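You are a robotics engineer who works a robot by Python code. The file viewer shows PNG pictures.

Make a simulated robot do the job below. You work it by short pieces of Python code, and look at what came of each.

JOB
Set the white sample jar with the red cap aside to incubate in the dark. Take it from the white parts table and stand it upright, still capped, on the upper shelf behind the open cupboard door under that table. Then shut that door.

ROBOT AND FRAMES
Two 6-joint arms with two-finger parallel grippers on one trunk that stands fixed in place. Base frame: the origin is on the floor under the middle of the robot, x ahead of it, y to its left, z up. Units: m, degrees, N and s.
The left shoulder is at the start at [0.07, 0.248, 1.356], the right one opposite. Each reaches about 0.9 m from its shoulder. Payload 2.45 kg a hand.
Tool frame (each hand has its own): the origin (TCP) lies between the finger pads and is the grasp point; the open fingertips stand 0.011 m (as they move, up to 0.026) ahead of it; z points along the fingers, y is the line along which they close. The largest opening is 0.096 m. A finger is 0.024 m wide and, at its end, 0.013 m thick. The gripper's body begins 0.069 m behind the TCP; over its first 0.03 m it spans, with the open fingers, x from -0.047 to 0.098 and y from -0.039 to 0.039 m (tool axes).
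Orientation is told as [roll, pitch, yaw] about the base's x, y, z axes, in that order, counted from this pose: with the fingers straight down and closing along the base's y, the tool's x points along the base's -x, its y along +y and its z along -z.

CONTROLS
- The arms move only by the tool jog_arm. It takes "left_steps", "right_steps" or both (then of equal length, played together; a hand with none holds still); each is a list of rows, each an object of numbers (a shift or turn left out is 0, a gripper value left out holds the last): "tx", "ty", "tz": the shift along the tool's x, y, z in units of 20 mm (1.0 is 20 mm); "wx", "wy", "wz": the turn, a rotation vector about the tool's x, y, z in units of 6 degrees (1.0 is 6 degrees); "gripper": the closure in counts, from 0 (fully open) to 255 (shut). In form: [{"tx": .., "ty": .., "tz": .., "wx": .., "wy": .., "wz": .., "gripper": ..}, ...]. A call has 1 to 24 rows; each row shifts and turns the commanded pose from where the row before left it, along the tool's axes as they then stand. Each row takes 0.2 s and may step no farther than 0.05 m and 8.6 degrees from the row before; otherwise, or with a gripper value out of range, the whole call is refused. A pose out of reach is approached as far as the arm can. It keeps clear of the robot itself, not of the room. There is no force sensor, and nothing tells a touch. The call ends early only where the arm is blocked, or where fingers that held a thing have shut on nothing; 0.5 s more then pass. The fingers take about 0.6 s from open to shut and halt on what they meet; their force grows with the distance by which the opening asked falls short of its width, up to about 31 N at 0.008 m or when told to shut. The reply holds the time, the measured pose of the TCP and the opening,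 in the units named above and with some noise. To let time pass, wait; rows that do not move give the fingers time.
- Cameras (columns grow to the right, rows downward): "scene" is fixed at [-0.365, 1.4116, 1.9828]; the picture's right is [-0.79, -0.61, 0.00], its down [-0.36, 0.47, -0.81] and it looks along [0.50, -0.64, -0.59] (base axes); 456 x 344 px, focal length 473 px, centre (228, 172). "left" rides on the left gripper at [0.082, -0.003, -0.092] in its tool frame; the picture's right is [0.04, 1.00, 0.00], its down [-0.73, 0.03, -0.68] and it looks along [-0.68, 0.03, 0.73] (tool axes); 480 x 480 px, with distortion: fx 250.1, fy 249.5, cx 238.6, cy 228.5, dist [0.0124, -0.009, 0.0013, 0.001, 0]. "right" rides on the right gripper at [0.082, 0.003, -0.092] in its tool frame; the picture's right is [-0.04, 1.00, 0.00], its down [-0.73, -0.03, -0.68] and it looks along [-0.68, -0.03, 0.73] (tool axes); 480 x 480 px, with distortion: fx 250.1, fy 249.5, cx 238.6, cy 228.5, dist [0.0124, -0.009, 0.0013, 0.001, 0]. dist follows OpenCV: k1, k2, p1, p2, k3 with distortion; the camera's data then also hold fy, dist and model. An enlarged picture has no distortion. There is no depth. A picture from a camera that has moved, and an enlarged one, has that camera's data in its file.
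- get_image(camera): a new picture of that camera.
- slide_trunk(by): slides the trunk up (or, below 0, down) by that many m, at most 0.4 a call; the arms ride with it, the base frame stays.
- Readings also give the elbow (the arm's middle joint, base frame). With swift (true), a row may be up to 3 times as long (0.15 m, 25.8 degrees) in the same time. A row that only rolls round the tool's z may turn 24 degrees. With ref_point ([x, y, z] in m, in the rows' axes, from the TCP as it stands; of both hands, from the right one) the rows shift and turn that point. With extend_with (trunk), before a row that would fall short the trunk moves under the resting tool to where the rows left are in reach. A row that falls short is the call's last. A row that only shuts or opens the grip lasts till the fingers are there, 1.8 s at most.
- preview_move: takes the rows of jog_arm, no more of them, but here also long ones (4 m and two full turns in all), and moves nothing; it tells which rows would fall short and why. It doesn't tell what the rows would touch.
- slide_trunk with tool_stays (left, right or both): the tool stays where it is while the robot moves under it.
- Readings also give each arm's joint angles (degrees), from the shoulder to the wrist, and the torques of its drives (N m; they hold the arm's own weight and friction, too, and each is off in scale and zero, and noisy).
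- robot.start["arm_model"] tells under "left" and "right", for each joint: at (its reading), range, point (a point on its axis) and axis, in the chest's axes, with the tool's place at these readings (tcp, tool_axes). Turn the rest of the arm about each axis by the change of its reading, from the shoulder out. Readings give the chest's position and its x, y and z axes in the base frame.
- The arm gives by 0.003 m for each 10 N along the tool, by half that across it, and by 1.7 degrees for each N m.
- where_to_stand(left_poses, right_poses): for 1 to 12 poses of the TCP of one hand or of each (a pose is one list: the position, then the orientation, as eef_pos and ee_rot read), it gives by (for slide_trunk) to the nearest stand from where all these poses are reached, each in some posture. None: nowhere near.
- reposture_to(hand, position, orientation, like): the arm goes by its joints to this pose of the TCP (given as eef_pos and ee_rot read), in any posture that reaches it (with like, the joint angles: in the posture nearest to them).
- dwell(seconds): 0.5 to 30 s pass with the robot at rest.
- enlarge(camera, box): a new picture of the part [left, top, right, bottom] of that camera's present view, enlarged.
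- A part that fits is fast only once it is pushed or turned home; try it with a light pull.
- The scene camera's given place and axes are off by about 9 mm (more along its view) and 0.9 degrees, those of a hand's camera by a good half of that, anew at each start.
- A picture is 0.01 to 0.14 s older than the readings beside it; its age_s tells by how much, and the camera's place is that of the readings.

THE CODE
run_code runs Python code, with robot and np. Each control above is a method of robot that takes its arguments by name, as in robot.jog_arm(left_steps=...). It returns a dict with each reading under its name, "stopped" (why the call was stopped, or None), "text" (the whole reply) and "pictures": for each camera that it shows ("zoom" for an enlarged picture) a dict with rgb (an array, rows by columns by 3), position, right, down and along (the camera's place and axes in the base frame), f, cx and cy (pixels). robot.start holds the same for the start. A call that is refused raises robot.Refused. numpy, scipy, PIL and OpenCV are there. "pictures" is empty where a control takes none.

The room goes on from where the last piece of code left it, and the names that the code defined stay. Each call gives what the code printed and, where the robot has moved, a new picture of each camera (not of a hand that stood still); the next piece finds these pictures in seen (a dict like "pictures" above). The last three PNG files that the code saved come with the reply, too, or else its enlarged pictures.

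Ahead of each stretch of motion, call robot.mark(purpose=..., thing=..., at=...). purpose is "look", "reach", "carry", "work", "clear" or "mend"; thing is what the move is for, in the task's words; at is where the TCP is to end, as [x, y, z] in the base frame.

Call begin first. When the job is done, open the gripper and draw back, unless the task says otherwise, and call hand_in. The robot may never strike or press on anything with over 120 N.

Request:
begin()

```text
The code runs in /workdir/runs/start0.
time: 0.0
left_eef_pos: [0.4004, 0.4677, 1.1949]
left_ee_rot: [0.0, 0.1, 0.0]
left_width: 0.0959
left_joint angles: [170.4, 65.0, 0.0, 121.4, -73.4, -68.9, 30.4]
left_joint torques: [11.65, -14.68, -1.98, -2.88, 0.33, 0.19, -0.2]
left_elbow: [0.1254, 0.5881, 1.5041]
right_eef_pos: [0.5637, -0.2477, 1.1895]
right_ee_rot: [-0.1, 0.0, -0.1]
right_width: 0.0961
right_joint angles: [139.2, 0.1, 0.0, 100.1, -0.1, -38.9, 0.0]
right_joint torques: [18.75, 0.23, -2.16, -4.13, 0.11, 0.19, -0.28]
right_elbow: [0.3402, -0.2487, 1.6188]
trunk travel left (down, up): [-0.84, 0.0]
chest position: [0.0047, 0.0027, 1.3559]
chest axes: [[1.0, 0.0, -0.0032], [0.0, 1.0, -0.0014], [0.0032, 0.0014, 1.0]]
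at 0 s; pictures: scene, right, left
```

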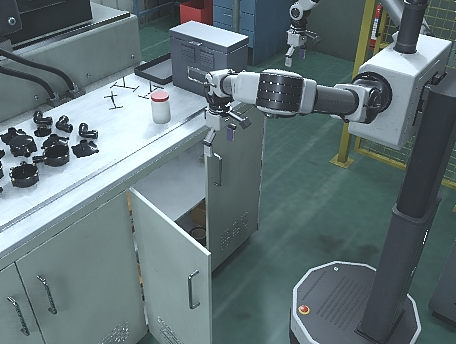

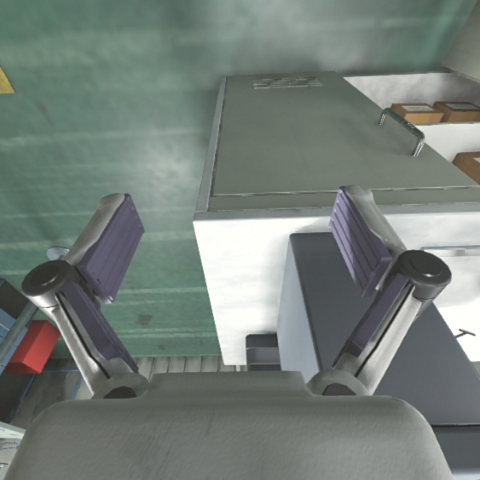

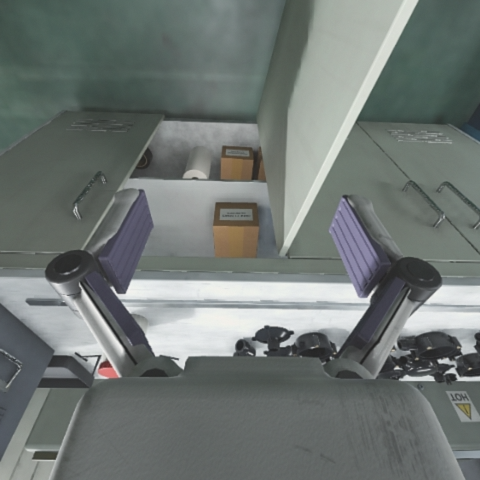

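```python
import json
s=robot.start
print(s.keys())
for k,p in s['pictures'].items():
    print(k,{a:b for a,b in p.items() if a!='rgb'})
print(s['arm_model'])
from PIL import Image
def save(p,name,scale=2):
    im=Image.fromarray(p['rgb']); im=im.resize((im.width*scale,im.height*scale),Image.LANCZOS); im.save(name)
save(s['pictures']['scene'],'s.png',3)
save(s['pictures']['left'],'l.png',2)
save(s['pictures']['right'],'r.png',2)
```

```text
dict_keys(['stopped', 'text', 'time', 'left_eef_pos', 'left_ee_rot', 'left_width', 'left_joint angles', 'left_joint torques', 'left_elbow', 'right_eef_pos', 'right_ee_rot', 'right_width', 'right_joint angles', 'right_joint torques', 'right_elbow', 'trunk travel left (down, up)', 'chest position', 'chest axes', 'pictures', 'arm_model'])
scene {'position': array([-0.365 ,  1.4116,  1.9828]), 'right': array([-0.789 , -0.6144,  0.    ]), 'down': array([-0.3627,  0.4658, -0.8072]), 'along': array([ 0.4959, -0.6368, -0.5903]), 'f': 472.6, 'cx': 228.0, 'cy': 172.0, 'age_s': 0.027}
right {'position': array([ 0.4828, -0.2434,  1.2827]), 'right': array([ 4.050e-02,  9.992e-01, -3.000e-04]), 'down': array([ 0.7341, -0.0297,  0.6783]), 'along': array([ 0.6778, -0.0278, -0.7348]), 'f': 250.1, 'cx': 238.6, 'cy': 228.5, 'fy': 249.5, 'dist': array([ 0.0124, -0.009 ,  0.0013,  0.001 ,  0.    ]), 'model': 'radial', 'age_s': 0.025}
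left {'position': array([0.3189, 0.4642, 1.2864]), 'right': array([-3.840e-02,  9.993e-01,  4.000e-04]), 'down': array([0.7358, 0.028 , 0.6766]), 'along': array([ 0.6761,  0.0264, -0.7364]), 'f': 250.1, 'cx': 238.6, 'cy': 228.5, 'fy': 249.5, 'dist': array([ 0.0124, -0.009 ,  0.0013,  0.001 ,  0.    ]), 'model': 'radial', 'age_s': 0.026}
{'left': {'at': [170.37, 65.01, 0.0, 121.36, -73.37, -68.92, 30.39], 'range': [[-66.0, 170.0], [-23.0, 147.0], [0.0, 0.0], [2.0, 144.0], [-164.0, 164.0], [-115.0, 115.0], [-172.0, 172.0]], 'point': [[0.0656, 0.174, 0.0007], [0.0656, 0.2463, 0.0008], [0.0734, 0.3484, 0.0479], [0.1222, 0.5867, 0.1528], [0.2202, 0.5637, 0.1256], [0.3909, 0.464, 0.0499], [0.3911, 0.4641, -0.0051]], 'axis': [[0.0, -1.0, -0.0014], [-0.9865, -0.0002, 0.164], [0.0, 0.0, 0.0], [-0.1487, 0.4237, -0.8935], [-0.8063, 0.4712, 0.3576], [-0.5061, -0.8625, -0.0045], [-0.0041, -0.0028, 1.0]], 'slides': [False, False, False, False, False, False, False], 'tcp': [0.3917, 0.4646, -0.1567], 'tool_axes': [[-1.0, 0.0002, -0.0041], [0.0002, 1.0, 0.0028], [0.0041, 0.0028, -1.0]]}, 'right': {'at': [139.18, 0.1, 0.0, 100.14, -0.06, -38.88, -0.02], 'range': [[-66.0, 170.0], [-23.0, 147.0], [0.0, 0.0], [2.0, 144.0], [-164.0, 164.0], [-115.0, 115.0], [-172.0, 172.0]], 'point': [[0.0656, -0.1779, 0.0002], [0.0656, -0.2502, 0.0001], [0.139, -0.2505, 0.0857], [0.3338, -0.2512, 0.2651], [0.4208, -0.2512, 0.2075], [0.5547, -0.2509, 0.0436], [0.555, -0.2508, -0.0114]], 'axis': [[0.0, -1.0, -0.0014], [0.7589, 0.0009, -0.6512], [0.0, 0.0, 0.0], [0.0012, 1.0, 0.0028], [0.6324, 0.0014, -0.7747], [-0.0003, -1.0, -0.0021], [0.0061, 0.0021, -1.0]], 'slides': [False, False, False, False, False, False, False], 'tcp': [0.5559, -0.2504, -0.163], 'tool_axes': [[-1.0, 0.0, -0.0061], [0.0, 1.0, 0.0021], [0.0061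, 0.0021, -1.0]]}}
at 0 s; pictures: s.png, l.png, r.png
```

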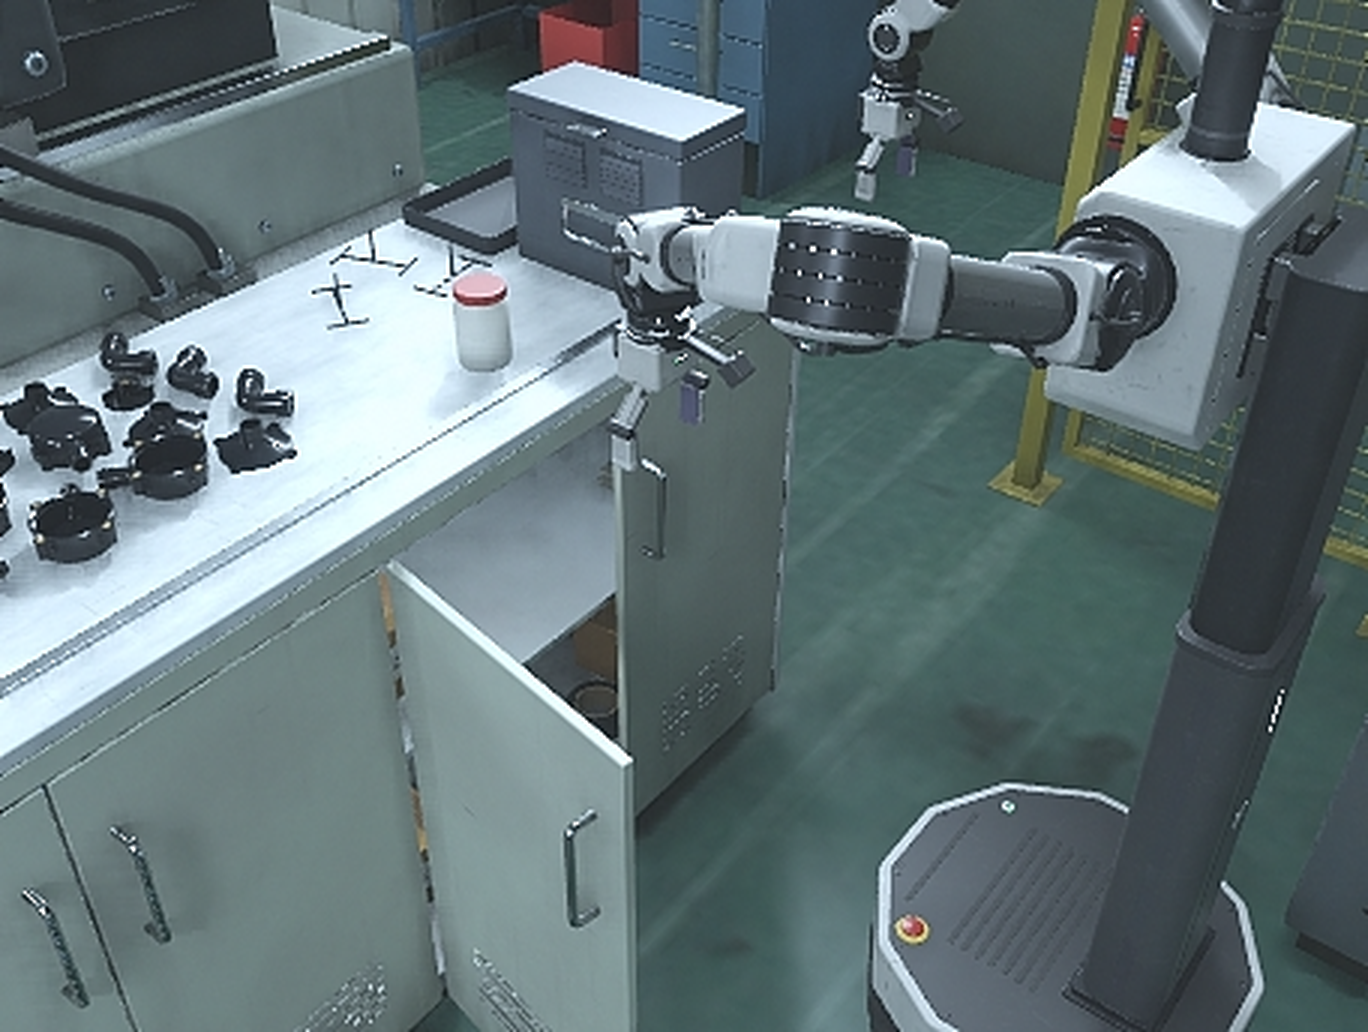

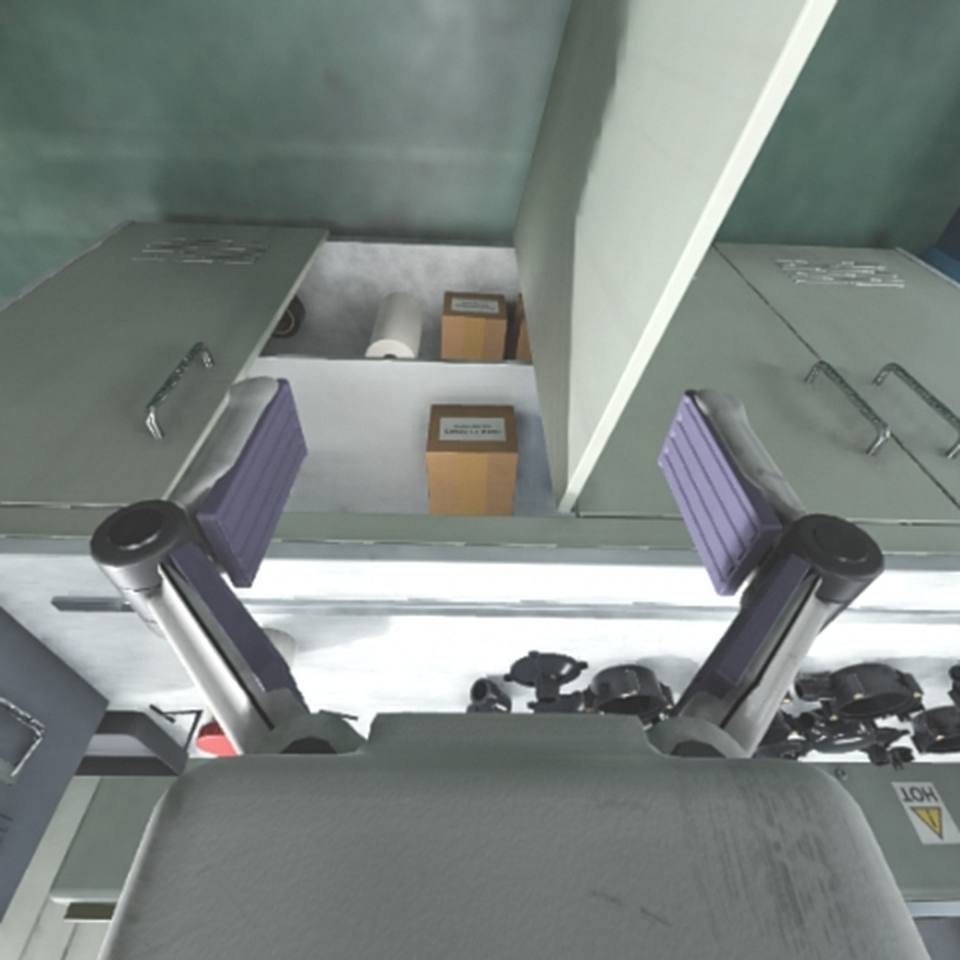

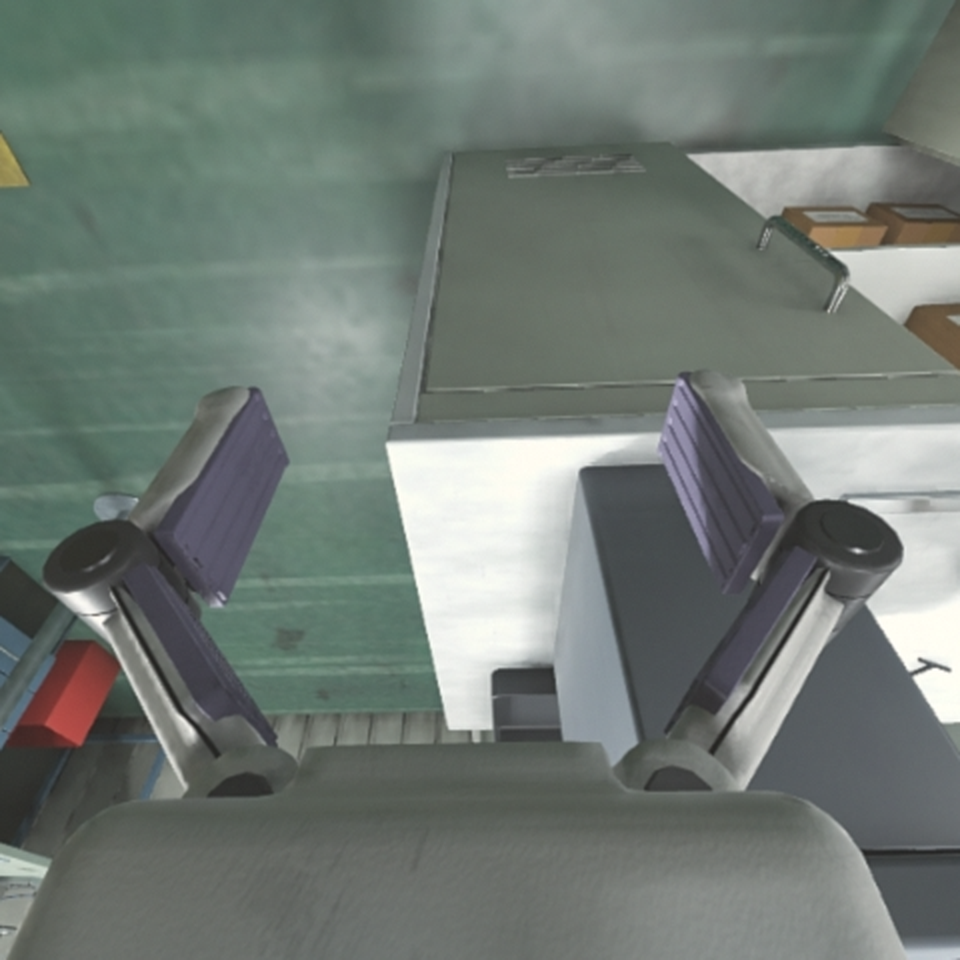

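```python
import cv2
from scipy.spatial.transform import Rotation as Rot
def ray(p,u,v):
    f=p['f']; fy=p.get('fy',f) or f
    if p.get('dist') is not None and np.any(p['dist']):
        K=np.array([[f,0,p['cx']],[0,fy,p['cy']],[0,0,1]])
        x,y=cv2.undistortPoints(np.array([[[u,v]]],float),K,np.array(p['dist'],float))[0,0]
    else:
        x=(u-p['cx'])/f;y=(v-p['cy'])/fy
    d=np.array(p['along'])+x*np.array(p['right'])+y*np.array(p['down'])
    return np.array(p['position'],float),d/np.linalg.norm(d)
def proj(p,X):
    X=np.array(X,float)-p['position']
    c=np.array([X@p['right'],X@p['down'],X@p['along']])
    f=p['f']; fy=p.get('fy',f) or f
    K=np.array([[f,0,p['cx']],[0,fy,p['cy']],[0,0,1]])
    d=p.get('dist'); d=np.zeros(5) if d is None else np.array(d,float)
    return cv2.projectPoints(c[None],np.zeros(3),np.zeros(3),K,d)[0][0,0]
def tri(*rs):
    A=np.zeros((3,3));b=np.zeros(3)
    for o,d in rs:
        M=np.eye(3)-np.outer(d,d);A+=M;b+=M@o
    X=np.linalg.solve(A,b)
    return X.round(4),[round(float(np.linalg.norm(np.cross(X-o,d))),4) for o,d in rs]
def hit(r,ax,val):
    o,d=r; return (o+d*(val-o[ax])/d[ax]).round(4)
Z={}
Z['jar']=robot.enlarge(camera='scene',box=[122,70,202,140])['pictures']['zoom']
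Z['cup']=robot.enlarge(camera='scene',box=[110,115,280,285])['pictures']['zoom']
Z['door']=robot.enlarge(camera='scene',box=[100,174,270,344])['pictures']['zoom']
for k,p in Z.items(): print(k,p['rgb'].shape,{a:b for a,b in p.items() if a!='rgb'})
```

```text
jar (344, 456, 3) {'position': array([-0.365 ,  1.4116,  1.9828]), 'right': array([-0.789 , -0.6144,  0.    ]), 'down': array([-0.3627,  0.4658, -0.8072]), 'along': array([ 0.4959, -0.6368, -0.5903]), 'f': 2322.3, 'cx': 552.3, 'cy': 501.3, 'age_s': 0.027}
cup (344, 456, 3) {'position': array([-0.365 ,  1.4116,  1.9828]), 'right': array([-0.789 , -0.6144,  0.    ]), 'down': array([-0.3627,  0.4658, -0.8072]), 'along': array([ 0.4959, -0.6368, -0.5903]), 'f': 956.3, 'cx': 294.8, 'cy': 115.3, 'age_s': 0.027}
door (344, 456, 3) {'position': array([-0.365 ,  1.4116,  1.9828]), 'right': array([-0.789 , -0.6144,  0.    ]), 'down': array([-0.3627,  0.4658, -0.8072]), 'along': array([ 0.4959, -0.6368, -0.5903]), 'f': 956.3, 'cx': 315.0, 'cy': -4.0, 'age_s': 0.027}
at 0 s; pictures: 002_zoom.png, 003_zoom.png, 004_zoom.png
```

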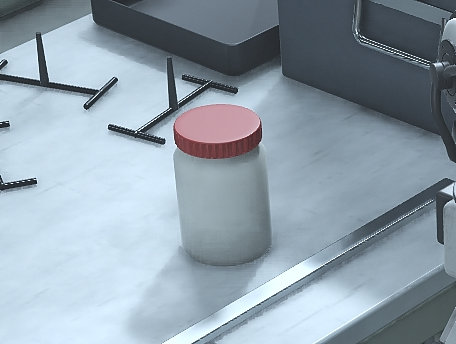

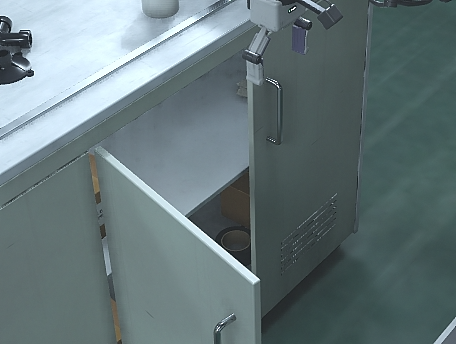

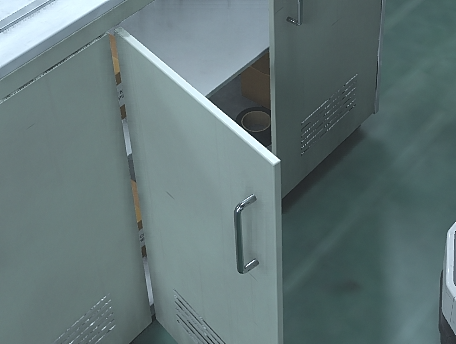

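```python
Z['l1']=robot.enlarge(camera='left',box=[60,90,320,350])['pictures']['zoom']
Z['l2']=robot.enlarge(camera='left',box=[60,290,180,410])['pictures']['zoom']
Z['r1']=robot.enlarge(camera='right',box=[300,50,480,230])['pictures']['zoom']
for k in ['l1','l2','r1']:
    p=Z[k];print(k,p['rgb'].shape,{a:b for a,b in p.items() if a!='rgb'}); save(p,k+'.png',2)
```

```text
l1 (480, 480, 3) {'position': array([0.3189, 0.4642, 1.2864]), 'right': array([-3.840e-02,  9.993e-01,  4.000e-04]), 'down': array([0.7358, 0.028 , 0.6766]), 'along': array([ 0.6761,  0.0264, -0.7364]), 'f': 461.4, 'cx': 329.7, 'cy': 256.1, 'age_s': 0.026}
l2 (480, 480, 3) {'position': array([0.3189, 0.4642, 1.2864]), 'right': array([-3.840e-02,  9.993e-01,  4.000e-04]), 'down': array([0.7358, 0.028 , 0.6766]), 'along': array([ 0.6761,  0.0264, -0.7364]), 'f': 1002.4, 'cx': 714.1, 'cy': -245.4, 'age_s': 0.026}
r1 (480, 480, 3) {'position': array([ 0.4828, -0.2434,  1.2827]), 'right': array([ 4.050e-02,  9.992e-01, -3.000e-04]), 'down': array([ 0.7341, -0.0297,  0.6783]), 'along': array([ 0.6778, -0.0278, -0.7348]), 'f': 663.3, 'cx': -160.9, 'cy': 476.1, 'age_s': 0.025}
at 0 s; pictures: l1.png, l2.png, r1.png
```

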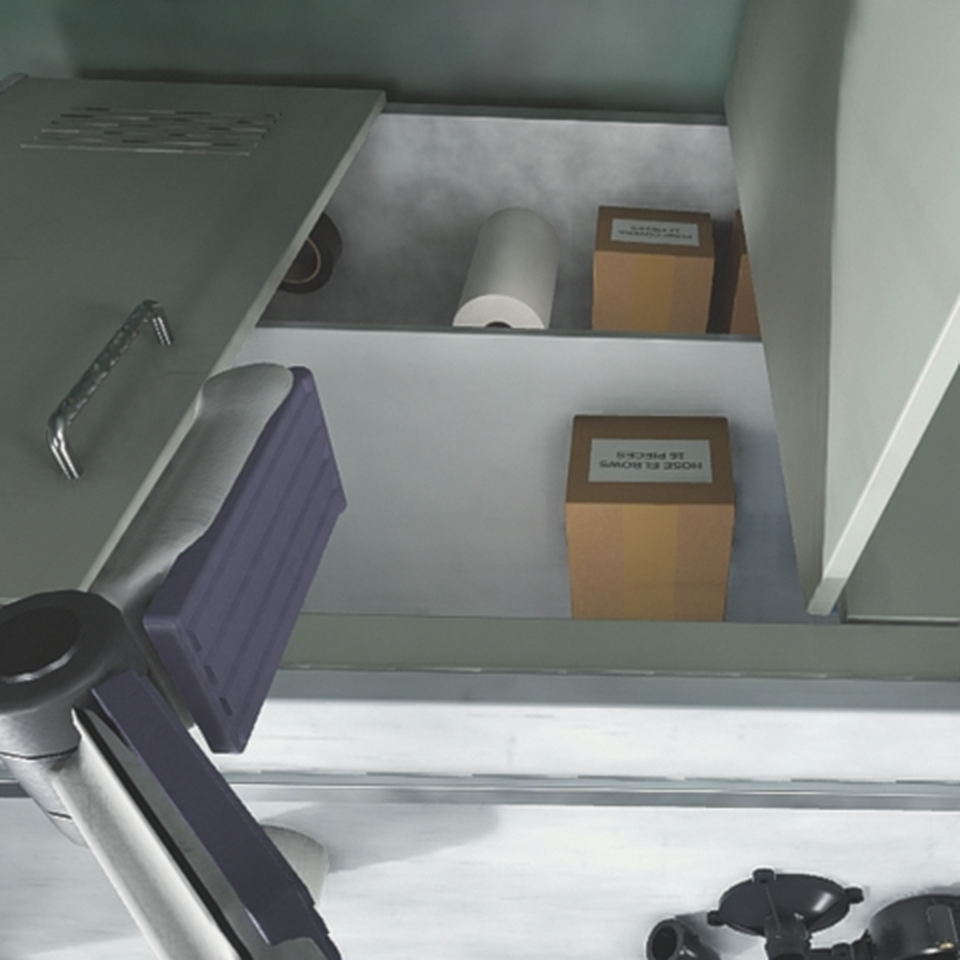

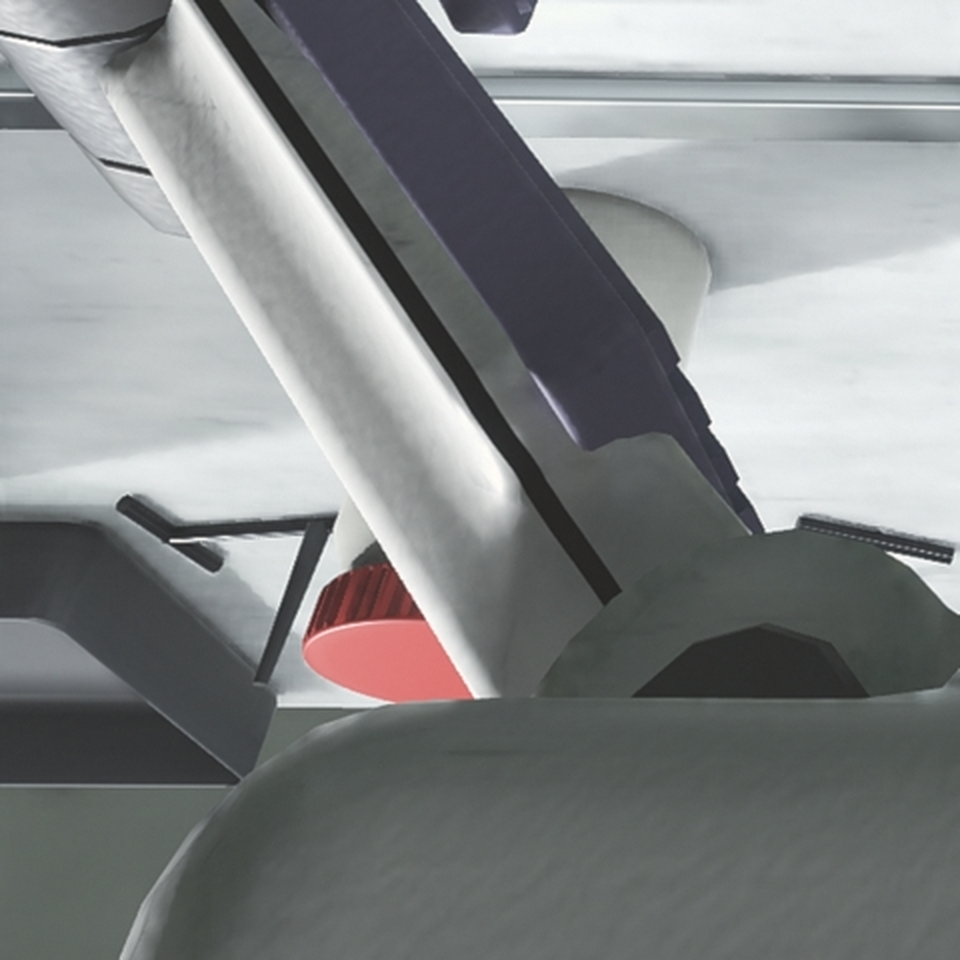

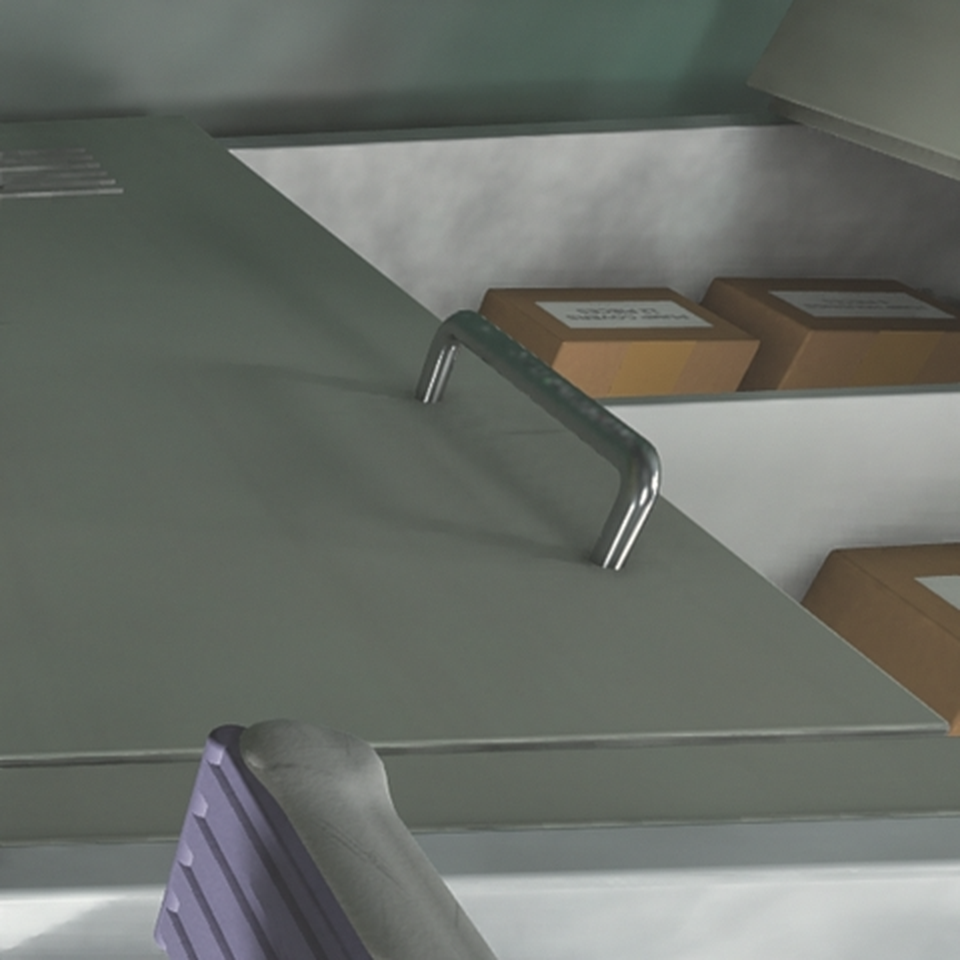

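```python
def R2(k,u,v): return ray(Z[k],u/2-.25,v/2-.25)
def R1(k,u,v): return ray(Z[k],u,v)
P=s['pictures']
def RS(u,v): return ray(P['scene'],u/3-1/3,v/3-1/3)
def RL(u,v): return ray(P['left'],u/2-.25,v/2-.25)
def RR(u,v): return ray(P['right'],u/2-.25,v/2-.25)
print('h up',tri(R2('l1',73,474),R2('r1',610,565)))
print('h lo',tri(R2('l1',166,342),R2('r1',428,400)),tri(R2('l1',166,342),R2('r1',428,400),R1('cup',268,139)))
print('door bot',tri(R2('l1',378,92),R2('r1',188,117)))
print('box',tri(R2('l1',574,415),R2('r1',833,550)))
for a,b in [((599,207),(488,289)),((710,212),(671,289)),((594,251),(559,341)),((714,256),(759,339))]:
    print('lowbox',tri(R2('l1',*a),R2('r1',*b)))
print('hinge top',tri(R2('l1',820,612),R1('cup',94,149)))
print('cap',tri(R2('l2',400,662),R1('jar',218,124)))
print('hinge bot',tri(R2('l1',723,97),R2('r1',748,83)))
```

```text
h up (array([0.7256, 0.0936, 0.8218]), [0.0, 0.0])
h lo (array([0.7245, 0.0919, 0.6617]), [0.0007, 0.0007]) (array([0.7287, 0.0938, 0.6611]), [0.0038, 0.0045, 0.0079])
door bot (array([0.7163, 0.1352, 0.1077]), [0.0001, 0.0001])
box (array([0.8546, 0.4024, 0.5679]), [0.0005, 0.0005])
lowbox (array([0.8476, 0.4046, 0.1166]), [0.0009, 0.0009])
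lowbox (array([0.8506, 0.5519, 0.1183]), [0.0015, 0.0015])
lowbox (array([0.849 , 0.4043, 0.2377]), [0.001, 0.001])
lowbox (array([0.8513, 0.5518, 0.239 ]), [0.0008, 0.0008])
hinge top (array([0.7352, 0.5756, 0.9253]), [0.0059, 0.0059])
cap (array([0.921 , 0.2111, 1.0993]), [0.0001, 0.0001])
hinge bot (array([0.712 , 0.5586, 0.0947]), [0.0016, 0.0016])
at 0 s; pictures: none, as the robot has not moved
```

```python
for uv in [(255,329),(500,336),(760,342)]: print('shelf edge',hit(R2('l1',*uv),2,0.567))
for uv in [(610,405),(950,392)]: print('shelf edge r',hit(R2('r1',*uv),2,0.567))
for uv in [(187,215),(247,167)]: print('shelf edge s',hit(R1('cup',*uv),2,0.567))
print('box',hit(R2('l1',727,418),2,0.567),hit(R2('l1',566,501),0,0.855),hit(R2('l1',735,505),0,0.855))
print('closed door top corner',hit(R2('r1',948,729),0,0.72),hit(R2('r1',400,745),0,0.72))
print('apron low',hit(R2('l1',500,617),0,0.74),'apron top',hit(R2('l1',500,673),0,0.74),'table edge',hit(R2('l1',500,704),0,0.72))
print('table corner',hit(RR(388,441),0,0.72),hit(RR(388,441),2,0.98))
# table front top edge: intersect planes
def plane(r1,r2):
    n=np.cross(r1[1],r2[1]);n/=np.linalg.norm(n);return n,n@r1[0]
def rp(r,pl):
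    o,d=r;n,c=pl;return (o+d*(c-n@o)/(n@d)).round(4)
pl=plane(R2('l1',290,698),R2('l1',950,712))
print(rp(RR(388,441),pl),rp(RR(950,422),pl),rp(RS(0,745),pl))
for z in [0.97,0.98,0.99,1.0]:
    print(z,'jar base',hit(R1('jar',226,244),2,z), 'front',hit(R1('jar',228,266),2,z))
for z in [0.915,0.925]:
    print('door top free', hit(R1('door',277,161),2,z),hit(R1('door',118,30),2,z), hit(RL(820,2),2,z), hit(RL(568,510),2,z))
d=np.linalg.norm(np.array([0.921,0.211,1.08])-Z['jar']['position']); dz=(np.array([0.921,0.211,1.08])-Z['jar']['position'])@Z['jar']['along']
print(d,dz,88*dz/2322,92*dz/2322)
Z['jar2']=robot.enlarge(camera='scene',box=[123,78,199,135])['pictures']['zoom']; save(Z['jar2'],'jar2.png',3)
Z['s3']=robot.enlarge(camera='scene',box=[150,100,245,172])['pictures']['zoom']; save(Z['s3'],'s3.png',3)
Z['s4']=robot.enlarge(camera='scene',box=[150,235,255,315])['pictures']['zoom']; save(Z['s4'],'s4.png',3)
```

```text
shelf edge [0.7701 0.1194 0.567 ]
shelf edge [0.769  0.3378 0.567 ]
shelf edge [0.7663 0.5724 0.567 ]
shelf edge r [0.7671 0.2402 0.567 ]
shelf edge r [0.7674 0.4166 0.567 ]
shelf edge s [0.7833 0.3222 0.567 ]
shelf edge s [0.7868 0.1142 0.567 ]
box [0.8526 0.5501 0.567 ] [0.855  0.4037 0.6909] [0.855  0.5506 0.6899]
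closed door top corner [0.72   0.13   0.9428] [ 0.72   -0.0325  0.9416]
apron low [0.74   0.3853 0.9235] apron top [0.74   0.3905 0.9649] table edge [0.72   0.3965 1.0001]
table corner [ 0.72   -0.319   1.0048] [ 0.7411 -0.3258  0.98  ]
[ 0.7299 -0.3222  0.9932] [0.7257 0.0906 0.9955] [0.9062 1.0001 0.8648]
0.97 jar base [0.9432 0.1941 0.97  ] front [0.9153 0.2202 0.97  ]
0.98 jar base [0.9303 0.2062 0.98  ] front [0.9027 0.2319 0.98  ]
0.99 jar base [0.9174 0.2182 0.99  ] front [0.89   0.2437 0.99  ]
1.0 jar base [0.9044 0.2302 1.    ] front [0.8774 0.2555 1.    ]
door top free [0.3151 0.6329 0.915 ] [0.7486 0.56   0.915 ] [0.3126 0.6515 0.915 ] [0.7356 0.5812 0.915 ]
door top free [0.3087 0.6402 0.925 ] [0.7382 0.568  0.925 ] [0.3127 0.6465 0.925 ] [0.7244 0.578  0.925 ]
1.977443855081605 1.9351923199999999 0.07334062194659775 0.07667428658053402
at 0 s; pictures: jar2.png, s3.png, s4.png
```

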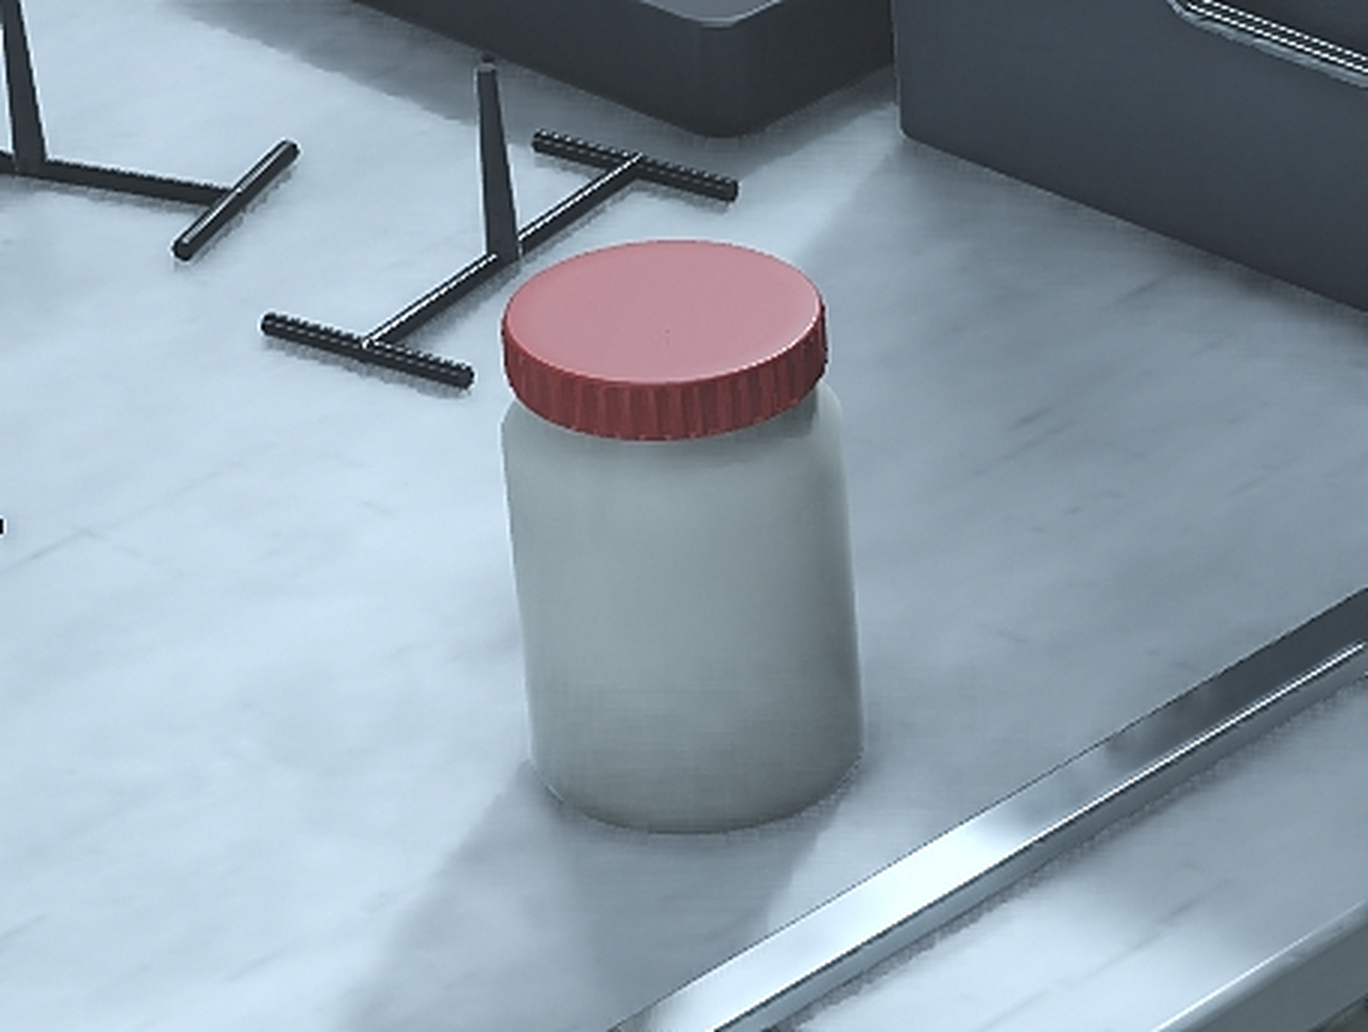

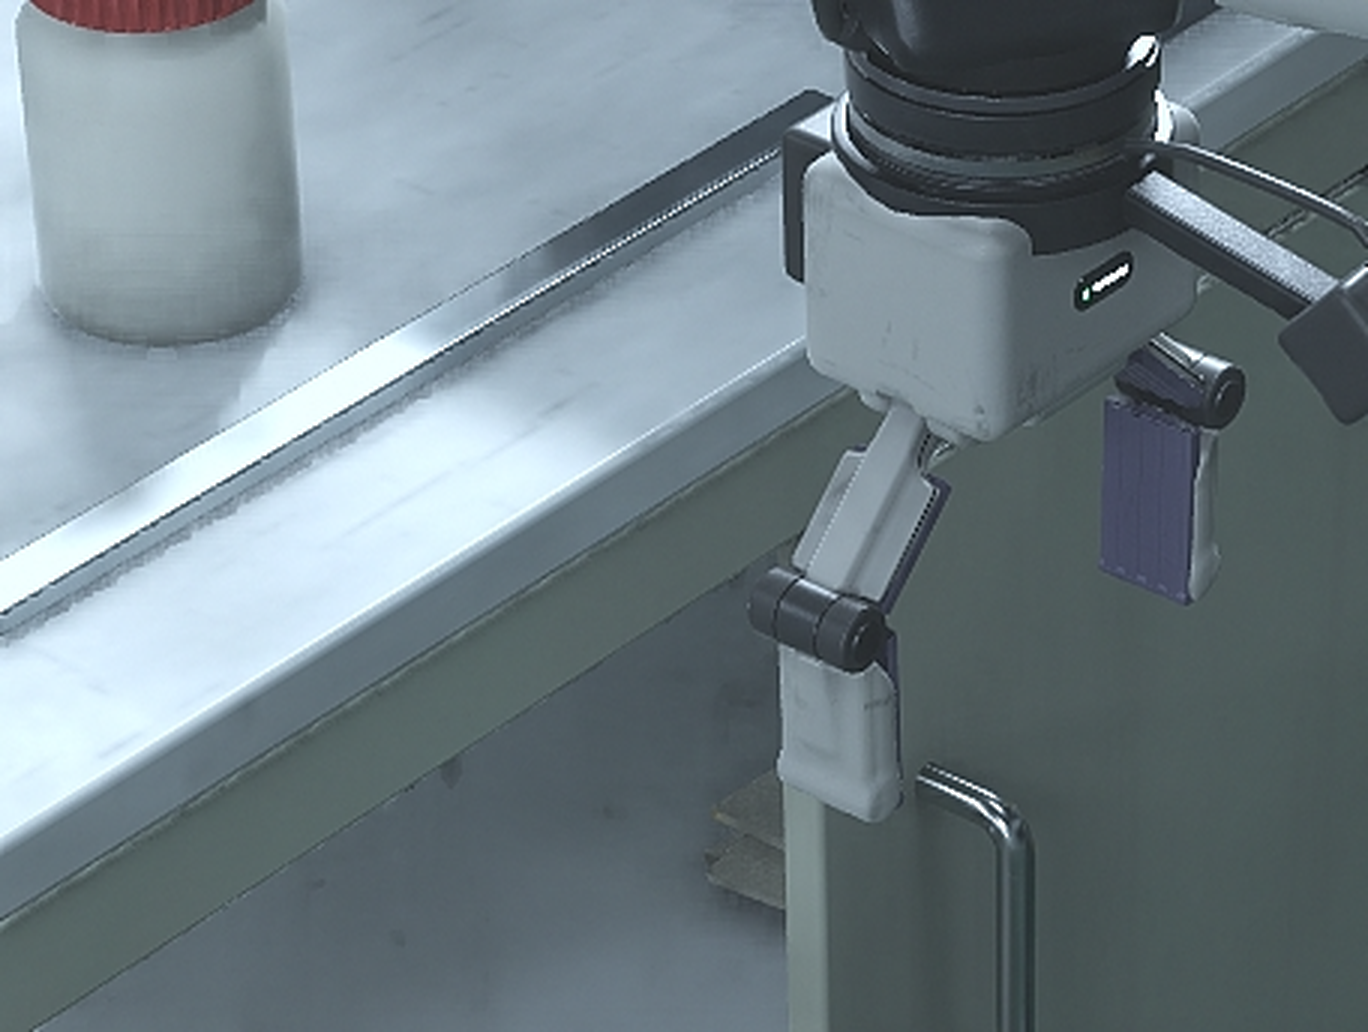

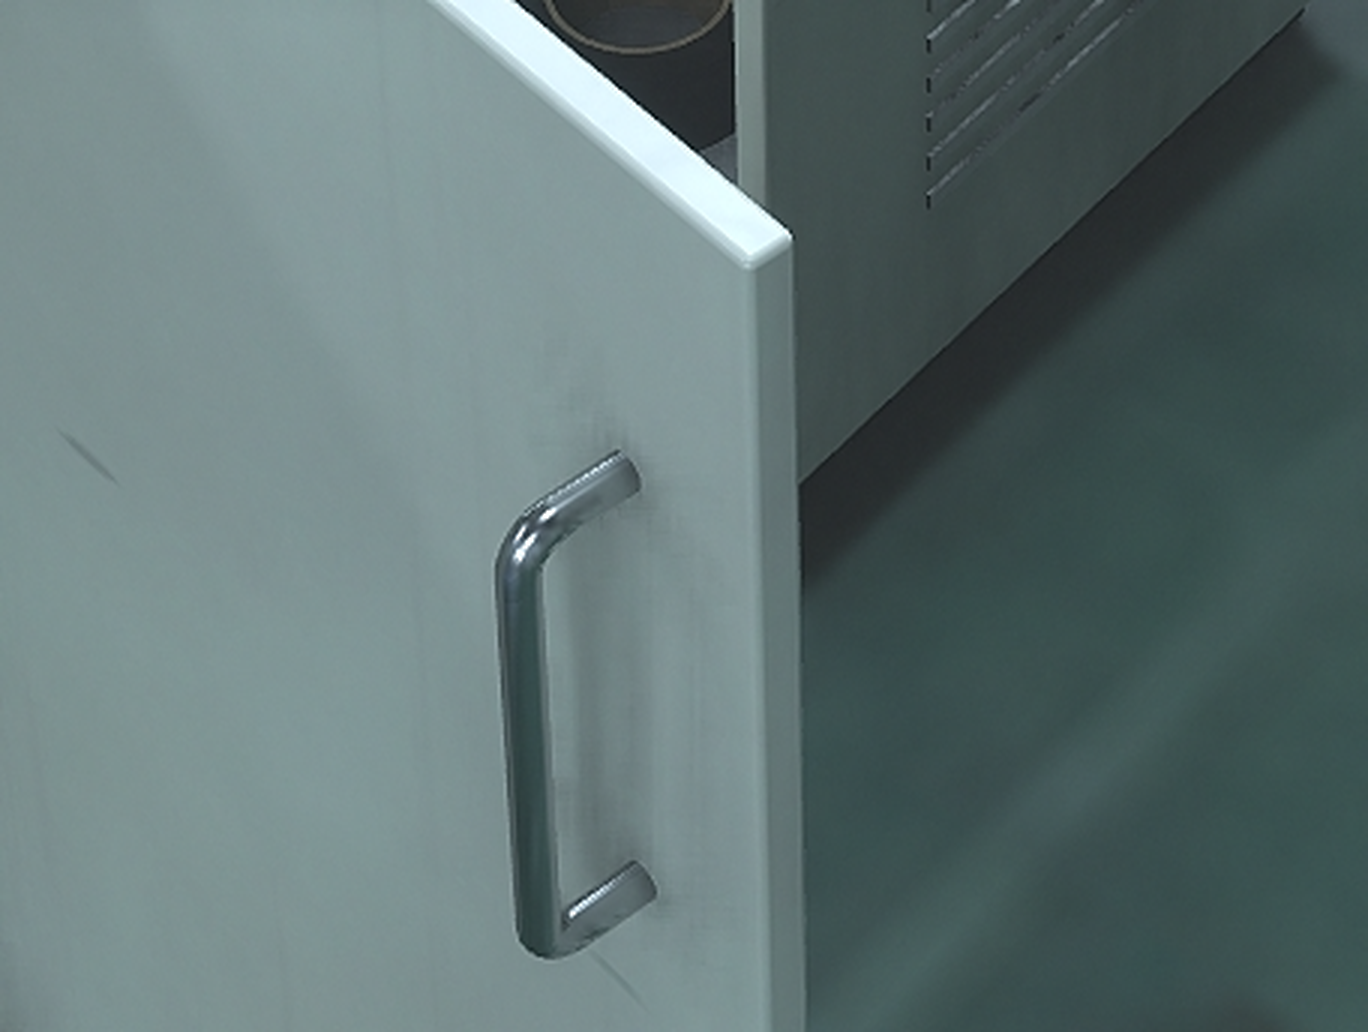

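```python
from scipy.optimize import least_squares
from scipy.spatial.transform import Slerp
AM=s['arm_model']['left']
R0=np.diag([-1.,1,-1])
def R_of(rpy): return Rot.from_euler('xyz',rpy,degrees=True).as_matrix()@R0
def rpy_of(R): return Rot.from_matrix(R@R0.T).as_euler('xyz',degrees=True)
def ori(az,el,roll=0):
    a,e=np.radians([az,el])
    z=np.array([np.cos(e)*np.cos(a),np.cos(e)*np.sin(a),-np.sin(e)])
    x=np.array([np.sin(e)*np.cos(a),np.sin(e)*np.sin(a),np.cos(e)])
    return np.c_[x,np.cross(z,x),z]@Rot.from_euler('z',roll,degrees=True).as_matrix()
CA=np.array(s['chest axes']).T; CP=np.array(s['chest position'])
pts=np.array(AM['point']);axs=np.array(AM['axis']);at=np.array(AM['at']);rng=np.array(AM['range'])
idx=[0,1,3,4,5,6]
def rod(a,t):
    a=a/np.linalg.norm(a);K=np.array([[0,-a[2],a[1]],[a[2],0,-a[0]],[-a[1],a[0],0]])
    return np.eye(3)+np.sin(t)*K+(1-np.cos(t))*K@K
def fk(q,dz=0,full=False):
    R=np.eye(3);t=np.zeros(3);J={}
    for i in idx:
        J[i]=CA@(R@pts[i]+t)+CP+[0,0,dz]
        Ri=rod(axs[i],np.radians(q[i]-at[i]))
        t=t+R@(pts[i]-Ri@pts[i]);R=R@Ri
    p=CA@(R@np.array(AM['tcp'])+t)+CP+[0,0,dz]; Rt=CA@R@np.array(AM['tool_axes']).T
    return (p,Rt,J) if full else (p,Rt)
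def ik(p,R,q0,dz=0,lim=False):
    def f(x):
        q=np.zeros(7);q[idx]=x;pp,RR_=fk(q,dz)
        return np.r_[pp-p,0.25*Rot.from_matrix(RR_@R.T).as_rotvec()]
    x0=np.array(q0,float)[idx]
    r=least_squares(f,x0,method='lm')
    q=np.zeros(7);q[idx]=r.x
    return q,np.linalg.norm(r.fun)
q0=np.array(s['left_joint angles']);p0=np.array(s['left_eef_pos']);Rs=R_of(s['left_ee_rot'])
print(fk(q0),p0)
np.set_printoptions(precision=3,suppress=True,linewidth=160)
def simpath(poses,q,dz,every=1):
    for i,(p,R) in enumerate(poses):
        q,e=ik(p,R,q,dz)
        if i%every==0 or i==len(poses)-1:
            J=fk(q,dz,True)[2]
            print(i,p,q.round(0),round(e,4),'elb',J[3].round(2),'wr',J[5].round(2),'LIM' if np.any((q<rng[:,0]-.5)|(q>rng[:,1]+.5)) else '')
    return q
def lin(pa,Ra,pb,Rb,n):
    sl=Slerp([0,1],Rot.from_matrix([Ra,Rb]))
    return [(np.array(pa)+(np.array(pb)-pa)*t,sl(t).as_matrix()) for t in np.arange(1,n+1)/n]
G=np.array([0.921,0.213,1.05])
for az in [-25,20]:
    Rg=ori(az,15)
    pre=G-0.15*Rg[:,2]
    print(az,np.degrees(Rot.from_matrix(Rg@Rs.T).magnitude()))
    q=simpath(lin(p0+[0,0,-.15],Rs,pre,Rg,12)+lin(pre,Rg,G,Rg,3),q0,-.15)
```

```text
(array([0.39593338, 0.46694866, 1.19743809]), array([[-1.00001176e+00,  8.75121305e-04,  1.67803969e-03],
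       [ 8.62030713e-04,  1.00000308e+00,  1.71008756e-03],
       [-1.67711482e-03,  1.71072468e-03, -1.00001555e+00]])) [0.4004 0.4677 1.1949]
-25 160.21175936202275
0 [0.433 0.452 1.049] [161.  54.   0. 113. -54. -57.  27.] 0.0 elb [0.17 0.55 1.4 ] wr [0.44 0.48 1.25] 
1 [0.465 0.435 1.052] [154.  49.   0. 105. -36. -53.  23.] 0.0 elb [0.2  0.53 1.41] wr [0.47 0.49 1.25] 
2 [0.498 0.419 1.056] [149.  46.   0.  99. -19. -52.  21.] 0.0 elb [0.23 0.52 1.42] wr [0.49 0.5  1.24] 
3 [0.53  0.403 1.06 ] [144.  43.   0.  94.  -4. -52.  20.] 0.0 elb [0.26 0.51 1.41] wr [0.51 0.51 1.23] 
4 [0.563 0.387 1.063] [140.  41.   0.  90.  11. -52.  21.] 0.0 elb [0.28 0.5  1.4 ] wr [0.53 0.51 1.22] 
5 [0.595 0.371 1.067] [137.  39.   0.  88.  25. -51.  22.] 0.0 elb [0.29 0.49 1.4 ] wr [0.54 0.51 1.21] 
6 [0.627 0.355 1.071] [133.  37.   0.  87.  40. -49.  22.] 0.0 elb [0.31 0.47 1.39] wr [0.55 0.5  1.19] 
7 [0.66  0.339 1.074] [131.  34.   0.  86.  56. -48.  22.] 0.0 elb [0.33 0.46 1.39] wr [0.56 0.49 1.18] 
8 [0.692 0.323 1.078] [128.  30.   0.  87.  73. -46.  22.] 0.0 elb [0.34 0.44 1.38] wr [0.57 0.46 1.17] 
9 [0.725 0.306 1.082] [126.  26.   0.  87.  91. -45.  21.] 0.0 elb [0.36 0.41 1.38] wr [0.58 0.43 1.15] 
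10 [0.757 0.29  1.085] [124.  20.   0.  86. 110. -45.  22.] 0.0 elb [0.38 0.38 1.38] wr [0.59 0.4  1.15] 
11 [0.79  0.274 1.089] [122.  14.   0.  84. 127. -43.  24.] 0.0 elb [0.4  0.34 1.37] wr [0.61 0.36 1.14] 
12 [0.833 0.254 1.076] [115.  10.   0.  72. 126. -40.  32.] 0.0 elb [0.42 0.32 1.34] wr [0.65 0.34 1.13] 
13 [0.877 0.233 1.063] [107.   7.   0.  56. 121. -35.  42.] 0.0 elb [0.44 0.29 1.29] wr [0.7  0.32 1.12] 
14 [0.921 0.213 1.05 ] [ 95.   4.   0.  30. 105. -29.  65.] 0.0 elb [0.45 0.28 1.21] wr [0.74 0.3  1.1 ] 
20 164.1523330467591
0 [0.432 0.442 1.049] [157.  41.   0. 120. -65. -51.  22.] 0.0 elb [0.21 0.5  1.45] wr [0.44 0.41 1.25] 
1 [0.464 0.417 1.052] [150.  25.   0. 118. -61. -44.  16.] 0.0 elb [0.27 0.41 1.49] wr [0.46 0.36 1.25] 
2 [0.497 0.392 1.056] [146.  12.   0. 116. -60. -41.  10.] 0.0 elb [0.3  0.33 1.49] wr [0.49 0.31 1.24] 
3 [0.529 0.366 1.06 ] [143.   2.   0. 113. -60. -39.   6.] 0.0 elb [0.32 0.26 1.49] wr [0.51 0.26 1.23] 
4 [0.561 0.341 1.063] [140.  -7.   0. 109. -63. -39.   3.] 0.0 elb [0.33 0.2  1.47] wr [0.52 0.21 1.22] 
5 [0.593 0.316 1.067] [137. -13.   0. 106. -69. -39.  -0.] 0.0 elb [0.34 0.16 1.45] wr [0.53 0.18 1.21] 
6 [0.625 0.29  1.071] [135. -18.   0. 103. -76. -40.  -2.] 0.0 elb [0.35 0.13 1.44] wr [0.54 0.15 1.19] 
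7 [0.657 0.265 1.074] [132. -21.   0. 100. -85. -42.  -5.] 0.0 elb [0.35 0.12 1.42] wr [0.55 0.12 1.18] 
8 [0.689 0.24  1.078] [130. -22.   0.  96. -94. -43.  -8.] 0.0 elb [0.36 0.11 1.41] wr [0.55 0.11 1.16] 
9 [0.721 0.214 1.082] [ 127.  -23.    0.   93. -105.  -44.  -11.] 0.0 elb [0.36 0.1  1.39] wr [0.57 0.1  1.15] 
10 [0.753 0.189 1.085] [ 125.  -22.    0.   89. -116.  -43.  -16.] 0.0 elb [0.37 0.11 1.38] wr [0.58 0.09 1.15] 
11 [0.785 0.163 1.089] [ 123.  -21.    0.   84. -127.  -41.  -22.] 0.0 elb [0.38 0.12 1.37] wr [0.6  0.1  1.14] 
12 [0.83  0.18  1.076] [ 116.  -16.    0.   72. -126.  -39.  -30.] 0.0 elb [0.41 0.15 1.33] wr [0.64 0.11 1.13] 
13 [0.876 0.196 1.063] [ 108.  -12.    0.   56. -121.  -35.  -41.] 0.0 elb [0.43 0.17 1.29] wr [0.69 0.13 1.12] 
14 [0.921 0.213 1.05 ] [  95.   -9.    0.   31. -105.  -29.  -64.] 0.0 elb [0.44 0.19 1.21] wr [0.73 0.14 1.1 ]
at 0 s; pictures: none, as the robot has not moved
```

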